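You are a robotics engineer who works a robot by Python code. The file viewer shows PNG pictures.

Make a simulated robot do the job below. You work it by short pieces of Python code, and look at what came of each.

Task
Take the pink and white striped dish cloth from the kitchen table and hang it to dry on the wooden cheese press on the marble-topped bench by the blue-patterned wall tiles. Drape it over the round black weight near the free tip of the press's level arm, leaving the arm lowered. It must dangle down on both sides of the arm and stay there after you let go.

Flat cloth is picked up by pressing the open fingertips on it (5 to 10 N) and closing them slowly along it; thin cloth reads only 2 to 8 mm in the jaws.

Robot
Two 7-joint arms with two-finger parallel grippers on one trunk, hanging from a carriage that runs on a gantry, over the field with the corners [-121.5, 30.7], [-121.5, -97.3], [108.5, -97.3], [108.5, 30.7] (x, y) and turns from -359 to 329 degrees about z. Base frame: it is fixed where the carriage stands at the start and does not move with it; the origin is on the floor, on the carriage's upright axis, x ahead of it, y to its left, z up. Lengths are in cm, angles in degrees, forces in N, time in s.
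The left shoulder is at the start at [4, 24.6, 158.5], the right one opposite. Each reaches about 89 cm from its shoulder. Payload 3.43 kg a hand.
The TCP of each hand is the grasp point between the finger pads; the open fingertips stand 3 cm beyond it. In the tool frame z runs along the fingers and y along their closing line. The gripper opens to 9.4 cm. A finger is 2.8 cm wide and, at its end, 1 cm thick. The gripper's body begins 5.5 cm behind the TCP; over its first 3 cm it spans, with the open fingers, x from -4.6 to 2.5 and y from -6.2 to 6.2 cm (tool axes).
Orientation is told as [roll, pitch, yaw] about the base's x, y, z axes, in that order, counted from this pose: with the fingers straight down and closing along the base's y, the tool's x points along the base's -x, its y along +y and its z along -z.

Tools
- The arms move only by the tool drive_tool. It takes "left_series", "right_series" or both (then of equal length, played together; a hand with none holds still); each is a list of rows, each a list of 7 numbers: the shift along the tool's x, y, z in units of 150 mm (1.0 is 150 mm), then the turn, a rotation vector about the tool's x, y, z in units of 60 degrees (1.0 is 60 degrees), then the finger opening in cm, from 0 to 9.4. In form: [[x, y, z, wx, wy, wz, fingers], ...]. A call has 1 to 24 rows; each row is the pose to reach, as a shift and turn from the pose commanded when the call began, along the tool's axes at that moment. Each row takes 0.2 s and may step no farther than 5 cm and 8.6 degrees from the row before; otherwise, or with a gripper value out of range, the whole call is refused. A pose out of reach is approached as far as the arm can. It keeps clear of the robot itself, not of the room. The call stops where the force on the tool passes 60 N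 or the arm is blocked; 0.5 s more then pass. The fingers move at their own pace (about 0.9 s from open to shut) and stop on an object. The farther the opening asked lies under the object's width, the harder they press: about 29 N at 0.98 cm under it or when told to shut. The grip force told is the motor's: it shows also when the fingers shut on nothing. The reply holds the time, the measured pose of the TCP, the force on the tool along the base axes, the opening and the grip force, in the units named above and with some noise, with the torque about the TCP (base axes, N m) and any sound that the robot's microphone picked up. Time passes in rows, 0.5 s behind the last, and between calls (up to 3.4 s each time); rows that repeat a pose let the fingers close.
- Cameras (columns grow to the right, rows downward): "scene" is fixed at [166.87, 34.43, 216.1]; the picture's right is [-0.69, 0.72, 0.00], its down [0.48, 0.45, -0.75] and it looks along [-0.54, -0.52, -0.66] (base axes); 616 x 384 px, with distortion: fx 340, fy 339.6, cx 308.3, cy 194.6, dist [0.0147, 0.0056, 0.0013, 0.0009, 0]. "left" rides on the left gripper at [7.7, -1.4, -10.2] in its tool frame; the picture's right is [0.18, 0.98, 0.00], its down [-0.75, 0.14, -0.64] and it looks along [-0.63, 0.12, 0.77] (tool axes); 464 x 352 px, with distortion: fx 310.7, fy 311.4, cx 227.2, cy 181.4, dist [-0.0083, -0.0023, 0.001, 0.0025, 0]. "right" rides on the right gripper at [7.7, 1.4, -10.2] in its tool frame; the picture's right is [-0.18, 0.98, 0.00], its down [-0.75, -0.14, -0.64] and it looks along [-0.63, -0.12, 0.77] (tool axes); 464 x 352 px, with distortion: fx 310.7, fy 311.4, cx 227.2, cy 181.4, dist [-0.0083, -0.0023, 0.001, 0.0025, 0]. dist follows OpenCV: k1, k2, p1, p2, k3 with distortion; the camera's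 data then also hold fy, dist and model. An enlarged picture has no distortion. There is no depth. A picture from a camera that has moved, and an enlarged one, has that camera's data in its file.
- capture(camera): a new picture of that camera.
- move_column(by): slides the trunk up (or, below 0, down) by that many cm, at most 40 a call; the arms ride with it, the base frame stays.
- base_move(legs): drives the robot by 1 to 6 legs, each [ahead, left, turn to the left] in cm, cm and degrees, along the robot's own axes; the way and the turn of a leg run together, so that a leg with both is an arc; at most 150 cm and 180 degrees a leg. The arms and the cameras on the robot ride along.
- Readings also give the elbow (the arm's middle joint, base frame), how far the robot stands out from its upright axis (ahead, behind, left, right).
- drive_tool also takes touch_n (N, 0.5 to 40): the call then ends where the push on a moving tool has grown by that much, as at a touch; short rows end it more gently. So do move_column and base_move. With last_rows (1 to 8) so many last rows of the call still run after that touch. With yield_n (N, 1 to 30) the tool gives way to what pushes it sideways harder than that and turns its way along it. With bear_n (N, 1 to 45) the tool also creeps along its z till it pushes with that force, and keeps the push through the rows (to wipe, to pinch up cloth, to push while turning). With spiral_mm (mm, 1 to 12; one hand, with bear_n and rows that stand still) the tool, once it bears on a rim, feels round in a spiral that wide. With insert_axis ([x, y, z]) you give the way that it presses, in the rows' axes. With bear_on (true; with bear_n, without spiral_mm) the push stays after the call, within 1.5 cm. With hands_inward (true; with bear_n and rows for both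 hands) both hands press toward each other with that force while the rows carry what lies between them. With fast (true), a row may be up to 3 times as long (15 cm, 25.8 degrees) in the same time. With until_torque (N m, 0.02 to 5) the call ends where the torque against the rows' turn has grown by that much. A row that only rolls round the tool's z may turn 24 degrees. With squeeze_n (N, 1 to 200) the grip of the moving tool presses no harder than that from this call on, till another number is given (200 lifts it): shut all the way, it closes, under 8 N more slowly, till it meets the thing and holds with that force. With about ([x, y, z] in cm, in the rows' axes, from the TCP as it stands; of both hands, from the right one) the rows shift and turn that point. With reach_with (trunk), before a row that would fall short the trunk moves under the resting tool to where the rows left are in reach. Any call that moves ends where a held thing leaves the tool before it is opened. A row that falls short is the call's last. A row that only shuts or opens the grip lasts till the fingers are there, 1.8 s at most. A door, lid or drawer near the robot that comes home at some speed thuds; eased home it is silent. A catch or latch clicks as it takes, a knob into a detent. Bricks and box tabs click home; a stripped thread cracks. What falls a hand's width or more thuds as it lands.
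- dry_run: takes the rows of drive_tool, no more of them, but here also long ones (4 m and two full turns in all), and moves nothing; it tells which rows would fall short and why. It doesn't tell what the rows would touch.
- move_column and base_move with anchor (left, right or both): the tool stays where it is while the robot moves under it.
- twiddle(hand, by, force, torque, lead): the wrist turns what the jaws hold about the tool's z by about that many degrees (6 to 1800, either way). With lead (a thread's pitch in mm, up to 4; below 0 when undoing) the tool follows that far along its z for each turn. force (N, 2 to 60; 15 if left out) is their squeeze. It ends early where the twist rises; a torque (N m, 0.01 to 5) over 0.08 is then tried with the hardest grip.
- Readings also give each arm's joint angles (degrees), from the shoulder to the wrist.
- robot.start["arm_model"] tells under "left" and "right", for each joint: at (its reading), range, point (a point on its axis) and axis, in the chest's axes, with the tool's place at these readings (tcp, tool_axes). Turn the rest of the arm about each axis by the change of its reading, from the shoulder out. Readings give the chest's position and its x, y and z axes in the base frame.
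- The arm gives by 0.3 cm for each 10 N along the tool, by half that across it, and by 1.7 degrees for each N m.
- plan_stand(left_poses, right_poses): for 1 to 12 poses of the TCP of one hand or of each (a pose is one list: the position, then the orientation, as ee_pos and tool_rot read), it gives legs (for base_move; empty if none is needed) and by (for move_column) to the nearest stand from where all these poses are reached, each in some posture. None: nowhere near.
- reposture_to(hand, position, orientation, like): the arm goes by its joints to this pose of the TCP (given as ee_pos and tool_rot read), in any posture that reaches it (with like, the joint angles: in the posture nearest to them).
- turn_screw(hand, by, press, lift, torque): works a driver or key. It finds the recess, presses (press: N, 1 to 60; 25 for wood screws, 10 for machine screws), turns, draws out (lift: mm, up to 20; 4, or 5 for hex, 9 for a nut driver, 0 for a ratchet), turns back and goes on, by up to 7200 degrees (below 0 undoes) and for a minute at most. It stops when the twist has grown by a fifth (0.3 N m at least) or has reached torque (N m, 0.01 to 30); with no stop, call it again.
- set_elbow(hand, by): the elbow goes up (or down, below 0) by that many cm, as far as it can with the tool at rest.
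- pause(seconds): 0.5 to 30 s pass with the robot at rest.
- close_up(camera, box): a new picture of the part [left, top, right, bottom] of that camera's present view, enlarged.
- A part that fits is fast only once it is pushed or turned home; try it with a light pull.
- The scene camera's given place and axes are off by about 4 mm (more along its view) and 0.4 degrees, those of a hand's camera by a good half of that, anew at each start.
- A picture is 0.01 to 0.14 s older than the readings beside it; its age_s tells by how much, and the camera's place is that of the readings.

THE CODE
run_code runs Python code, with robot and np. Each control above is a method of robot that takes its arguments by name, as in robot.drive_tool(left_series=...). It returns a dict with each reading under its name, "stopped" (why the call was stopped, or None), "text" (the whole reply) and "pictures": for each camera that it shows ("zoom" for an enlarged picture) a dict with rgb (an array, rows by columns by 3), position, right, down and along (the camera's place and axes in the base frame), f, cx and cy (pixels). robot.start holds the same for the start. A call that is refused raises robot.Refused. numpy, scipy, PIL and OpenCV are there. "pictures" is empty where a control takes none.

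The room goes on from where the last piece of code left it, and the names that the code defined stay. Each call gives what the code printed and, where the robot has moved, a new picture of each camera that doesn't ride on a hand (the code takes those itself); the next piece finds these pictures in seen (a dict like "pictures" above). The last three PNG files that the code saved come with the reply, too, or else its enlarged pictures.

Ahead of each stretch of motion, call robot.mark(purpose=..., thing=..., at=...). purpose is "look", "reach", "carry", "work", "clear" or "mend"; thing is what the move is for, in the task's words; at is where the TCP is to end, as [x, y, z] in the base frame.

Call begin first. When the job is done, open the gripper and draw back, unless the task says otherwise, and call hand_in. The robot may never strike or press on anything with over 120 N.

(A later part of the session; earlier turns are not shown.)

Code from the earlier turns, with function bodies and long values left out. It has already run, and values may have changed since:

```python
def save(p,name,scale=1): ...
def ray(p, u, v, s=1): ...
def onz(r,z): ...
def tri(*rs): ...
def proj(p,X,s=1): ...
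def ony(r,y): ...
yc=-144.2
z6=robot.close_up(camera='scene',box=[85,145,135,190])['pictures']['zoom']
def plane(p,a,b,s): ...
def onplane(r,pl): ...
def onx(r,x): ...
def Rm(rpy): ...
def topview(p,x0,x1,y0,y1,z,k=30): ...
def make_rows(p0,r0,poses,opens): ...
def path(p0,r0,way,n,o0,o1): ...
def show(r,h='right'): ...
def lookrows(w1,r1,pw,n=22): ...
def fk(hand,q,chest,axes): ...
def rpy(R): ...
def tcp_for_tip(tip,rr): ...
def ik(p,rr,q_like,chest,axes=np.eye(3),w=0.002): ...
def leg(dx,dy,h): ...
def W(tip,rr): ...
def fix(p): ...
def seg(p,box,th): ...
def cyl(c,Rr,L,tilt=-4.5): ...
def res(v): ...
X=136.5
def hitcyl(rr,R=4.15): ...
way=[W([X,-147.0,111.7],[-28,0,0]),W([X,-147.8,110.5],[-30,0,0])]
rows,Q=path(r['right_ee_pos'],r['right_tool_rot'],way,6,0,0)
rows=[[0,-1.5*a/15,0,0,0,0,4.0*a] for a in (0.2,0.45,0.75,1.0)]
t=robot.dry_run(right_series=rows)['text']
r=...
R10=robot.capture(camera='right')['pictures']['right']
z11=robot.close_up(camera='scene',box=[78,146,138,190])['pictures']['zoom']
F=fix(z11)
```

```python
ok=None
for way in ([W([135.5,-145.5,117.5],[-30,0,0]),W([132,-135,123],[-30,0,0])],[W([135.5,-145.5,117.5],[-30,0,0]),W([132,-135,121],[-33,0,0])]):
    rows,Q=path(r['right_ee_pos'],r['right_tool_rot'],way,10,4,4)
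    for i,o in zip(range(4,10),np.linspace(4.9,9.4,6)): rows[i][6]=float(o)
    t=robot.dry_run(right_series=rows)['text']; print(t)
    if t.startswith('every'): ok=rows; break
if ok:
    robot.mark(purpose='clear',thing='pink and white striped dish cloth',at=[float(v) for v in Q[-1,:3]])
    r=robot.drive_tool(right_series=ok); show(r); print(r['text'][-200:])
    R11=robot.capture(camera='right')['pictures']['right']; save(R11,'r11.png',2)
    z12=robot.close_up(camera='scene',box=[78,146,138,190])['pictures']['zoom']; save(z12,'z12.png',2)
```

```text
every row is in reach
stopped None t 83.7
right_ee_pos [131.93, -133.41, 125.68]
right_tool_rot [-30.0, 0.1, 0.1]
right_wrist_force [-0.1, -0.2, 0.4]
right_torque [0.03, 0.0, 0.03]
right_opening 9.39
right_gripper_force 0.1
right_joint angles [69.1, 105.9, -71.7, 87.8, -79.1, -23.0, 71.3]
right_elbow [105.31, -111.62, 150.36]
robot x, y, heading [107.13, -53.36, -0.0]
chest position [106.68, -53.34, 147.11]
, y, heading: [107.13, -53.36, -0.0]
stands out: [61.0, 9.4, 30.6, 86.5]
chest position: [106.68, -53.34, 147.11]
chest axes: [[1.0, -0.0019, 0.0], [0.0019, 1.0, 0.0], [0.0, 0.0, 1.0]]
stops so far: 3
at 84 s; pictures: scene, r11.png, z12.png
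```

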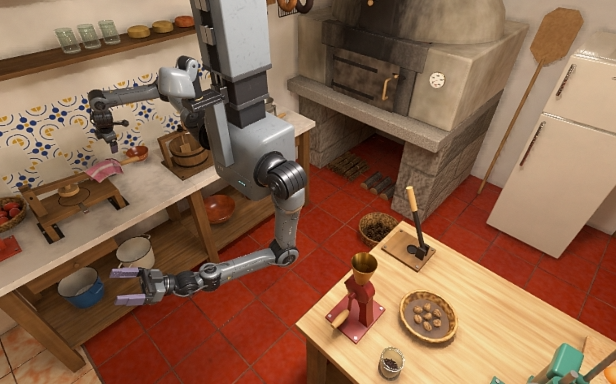

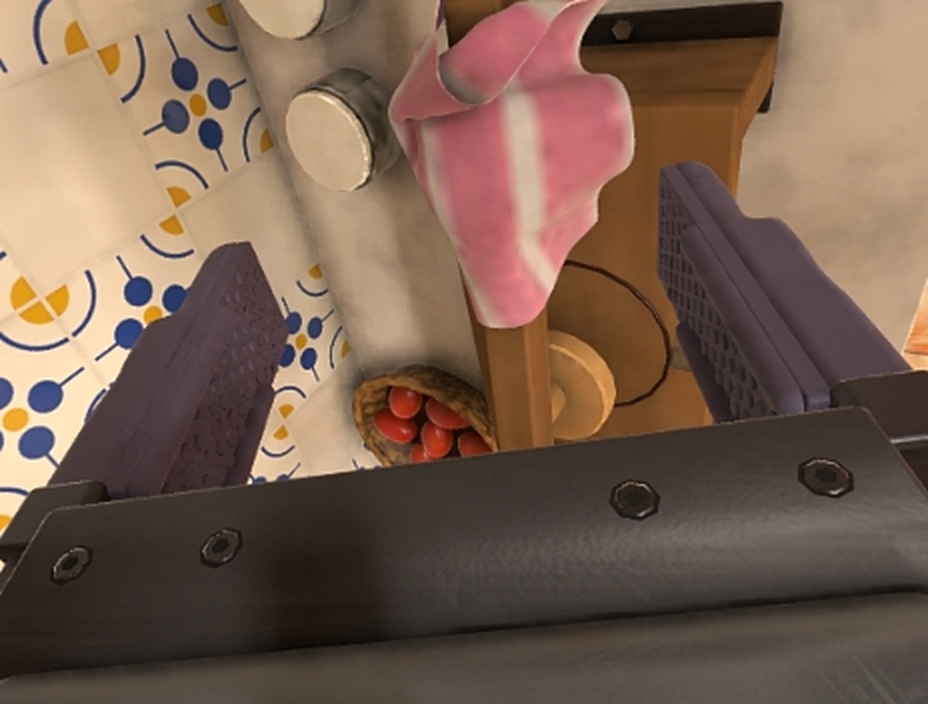

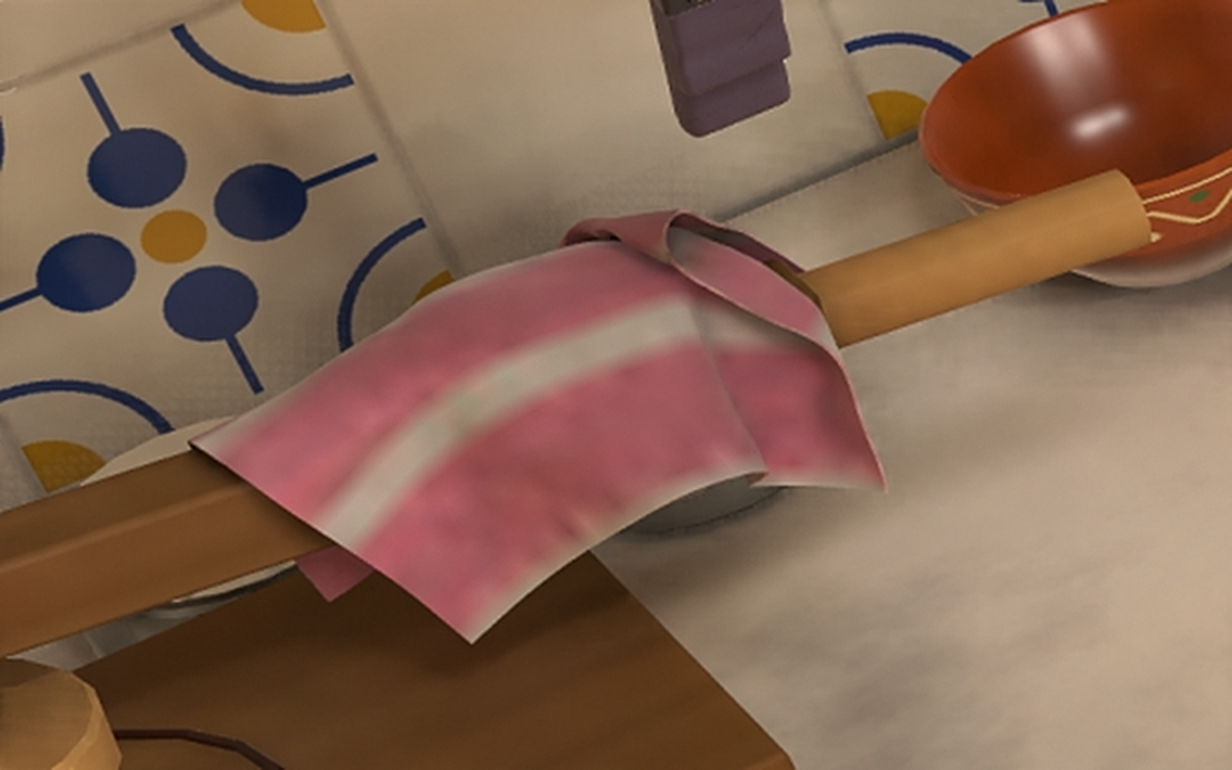

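```python
F=fix(z12)
print('near +x corner',tri(ray(F,472,642,2),ray(R11,598,222,2)))
print('near fold',tri(ray(F,765,473,2),ray(R11,618,78,2)))
print('far -x corner',tri(ray(F,806,272,2),ray(R11,441,0,2)))
r=robot.pause(seconds=5)
z13=robot.close_up(camera='scene',box=[78,146,138,190])['pictures']['zoom']; save(z13,'z13.png',2)
R12=robot.capture(camera='right')['pictures']['right']
save(robot.close_up(camera='right',box=[150,0,380,175])['pictures']['zoom'],'r12.png',2)
def pink(p):
    im=np.asarray(p['rgb']).astype(int); m=(im[...,0]-im[...,1]>45)&(im[...,2]>im[...,1]); ys,xs=np.nonzero(m); return m.sum(),round(xs.mean(),1),round(ys.mean(),1)
print(pink(z11),pink(z12),pink(z13)); print(pink(R11),pink(R12))
print('arm tip now',ony(ray(z13,1135,205,2),yc),'before',ony(ray(z6,1090,219,2),yc))
save(robot.capture(camera='scene')['pictures']['scene'],'sfin.png',2)
```

```text
near +x corner (array([ 142.69, -139.4 ,  102.3 ]), [0.0348941766815289, 0.034894176681546915])
near fold (array([ 133.79, -137.19,  104.88]), [0.05088084591729201, 0.05088084591725272])
far -x corner (array([ 129.25, -144.68,  106.32]), [0.40411672627095935, 0.4041167262708877])
(np.int64(21236), np.float64(278.2), np.float64(206.2)) (np.int64(19076), np.float64(275.9), np.float64(209.6)) (np.int64(19077), np.float64(275.8), np.float64(209.6))
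(np.int64(5915), np.float64(260.9), np.float64(69.2)) (np.int64(5937), np.float64(261.0), np.float64(69.2))
arm tip now [ 118.61 -144.2   105.36] before [ 118.63 -144.2   105.33]
at 89 s; pictures: scene, z13.png, r12.png, sfin.png
```

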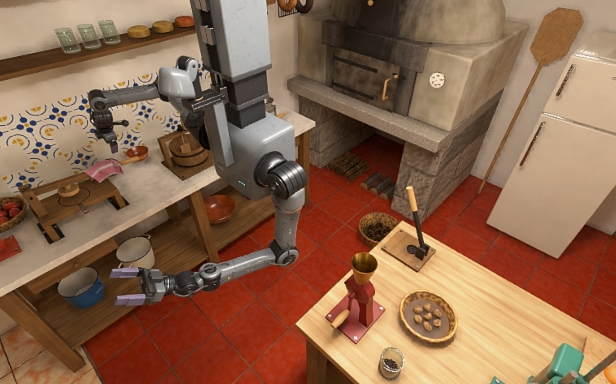

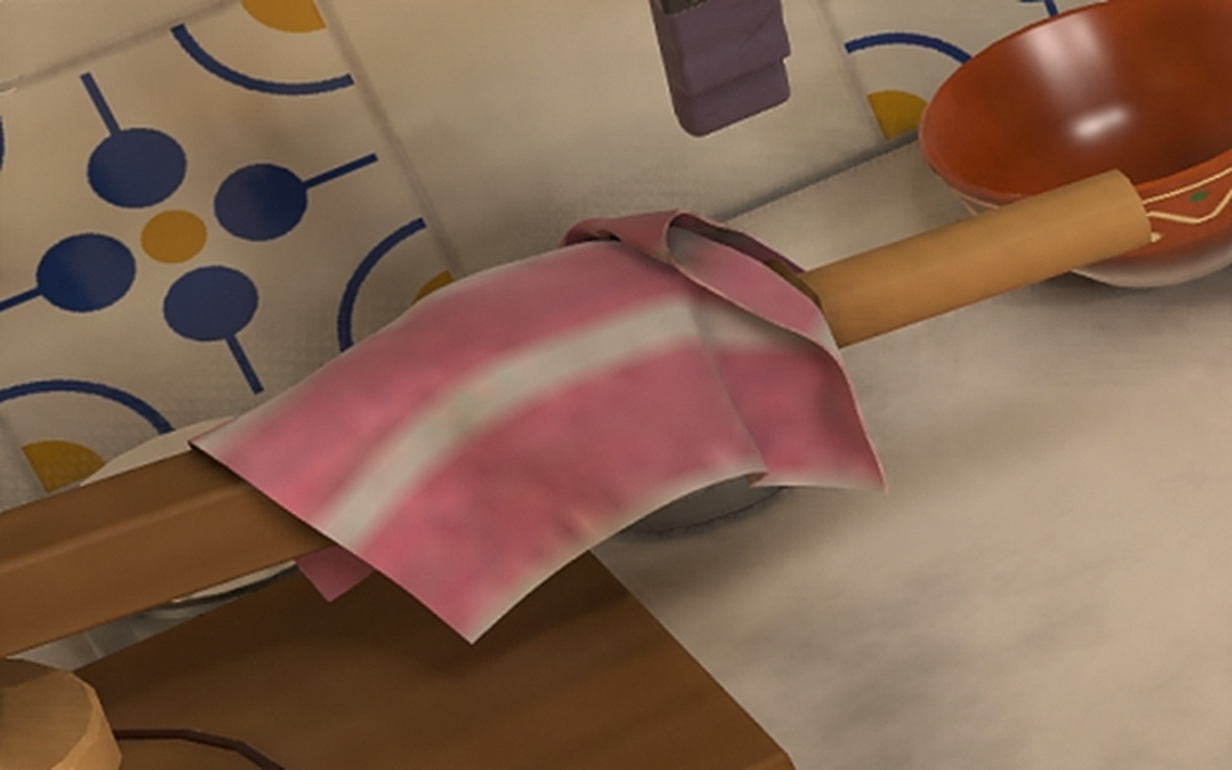

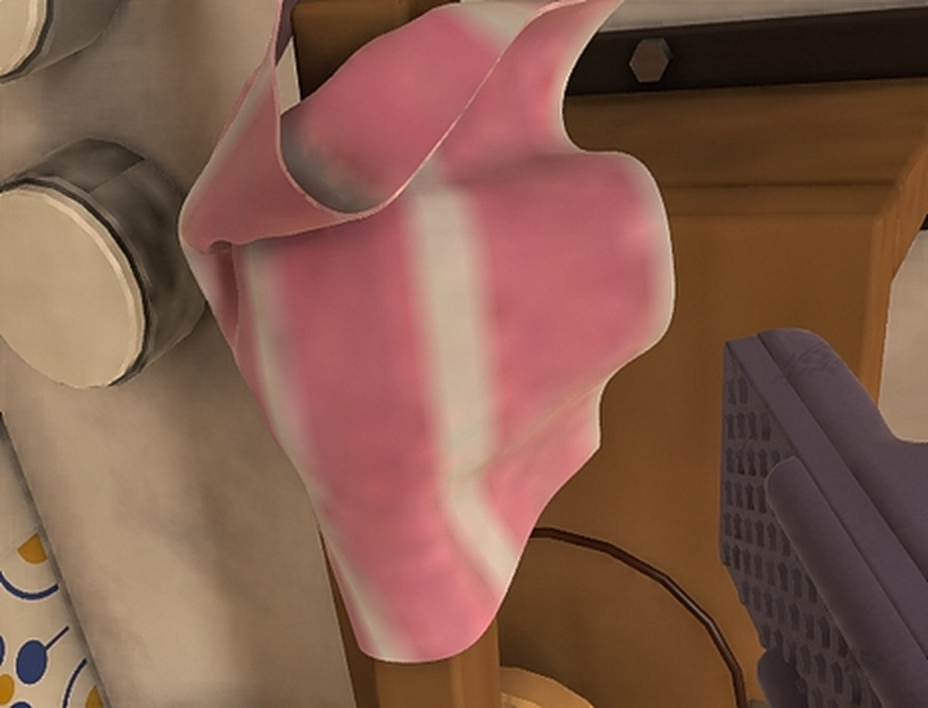

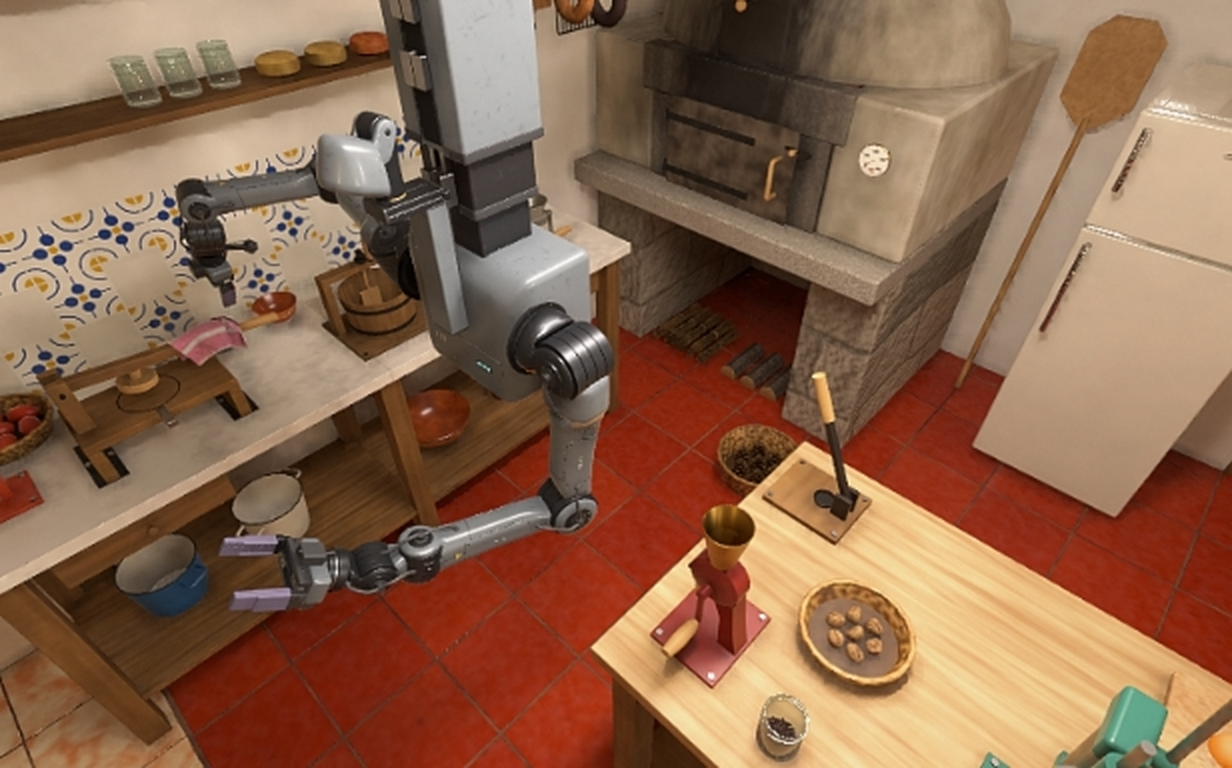

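Request:
hand_in()

```text
Handed in.
```

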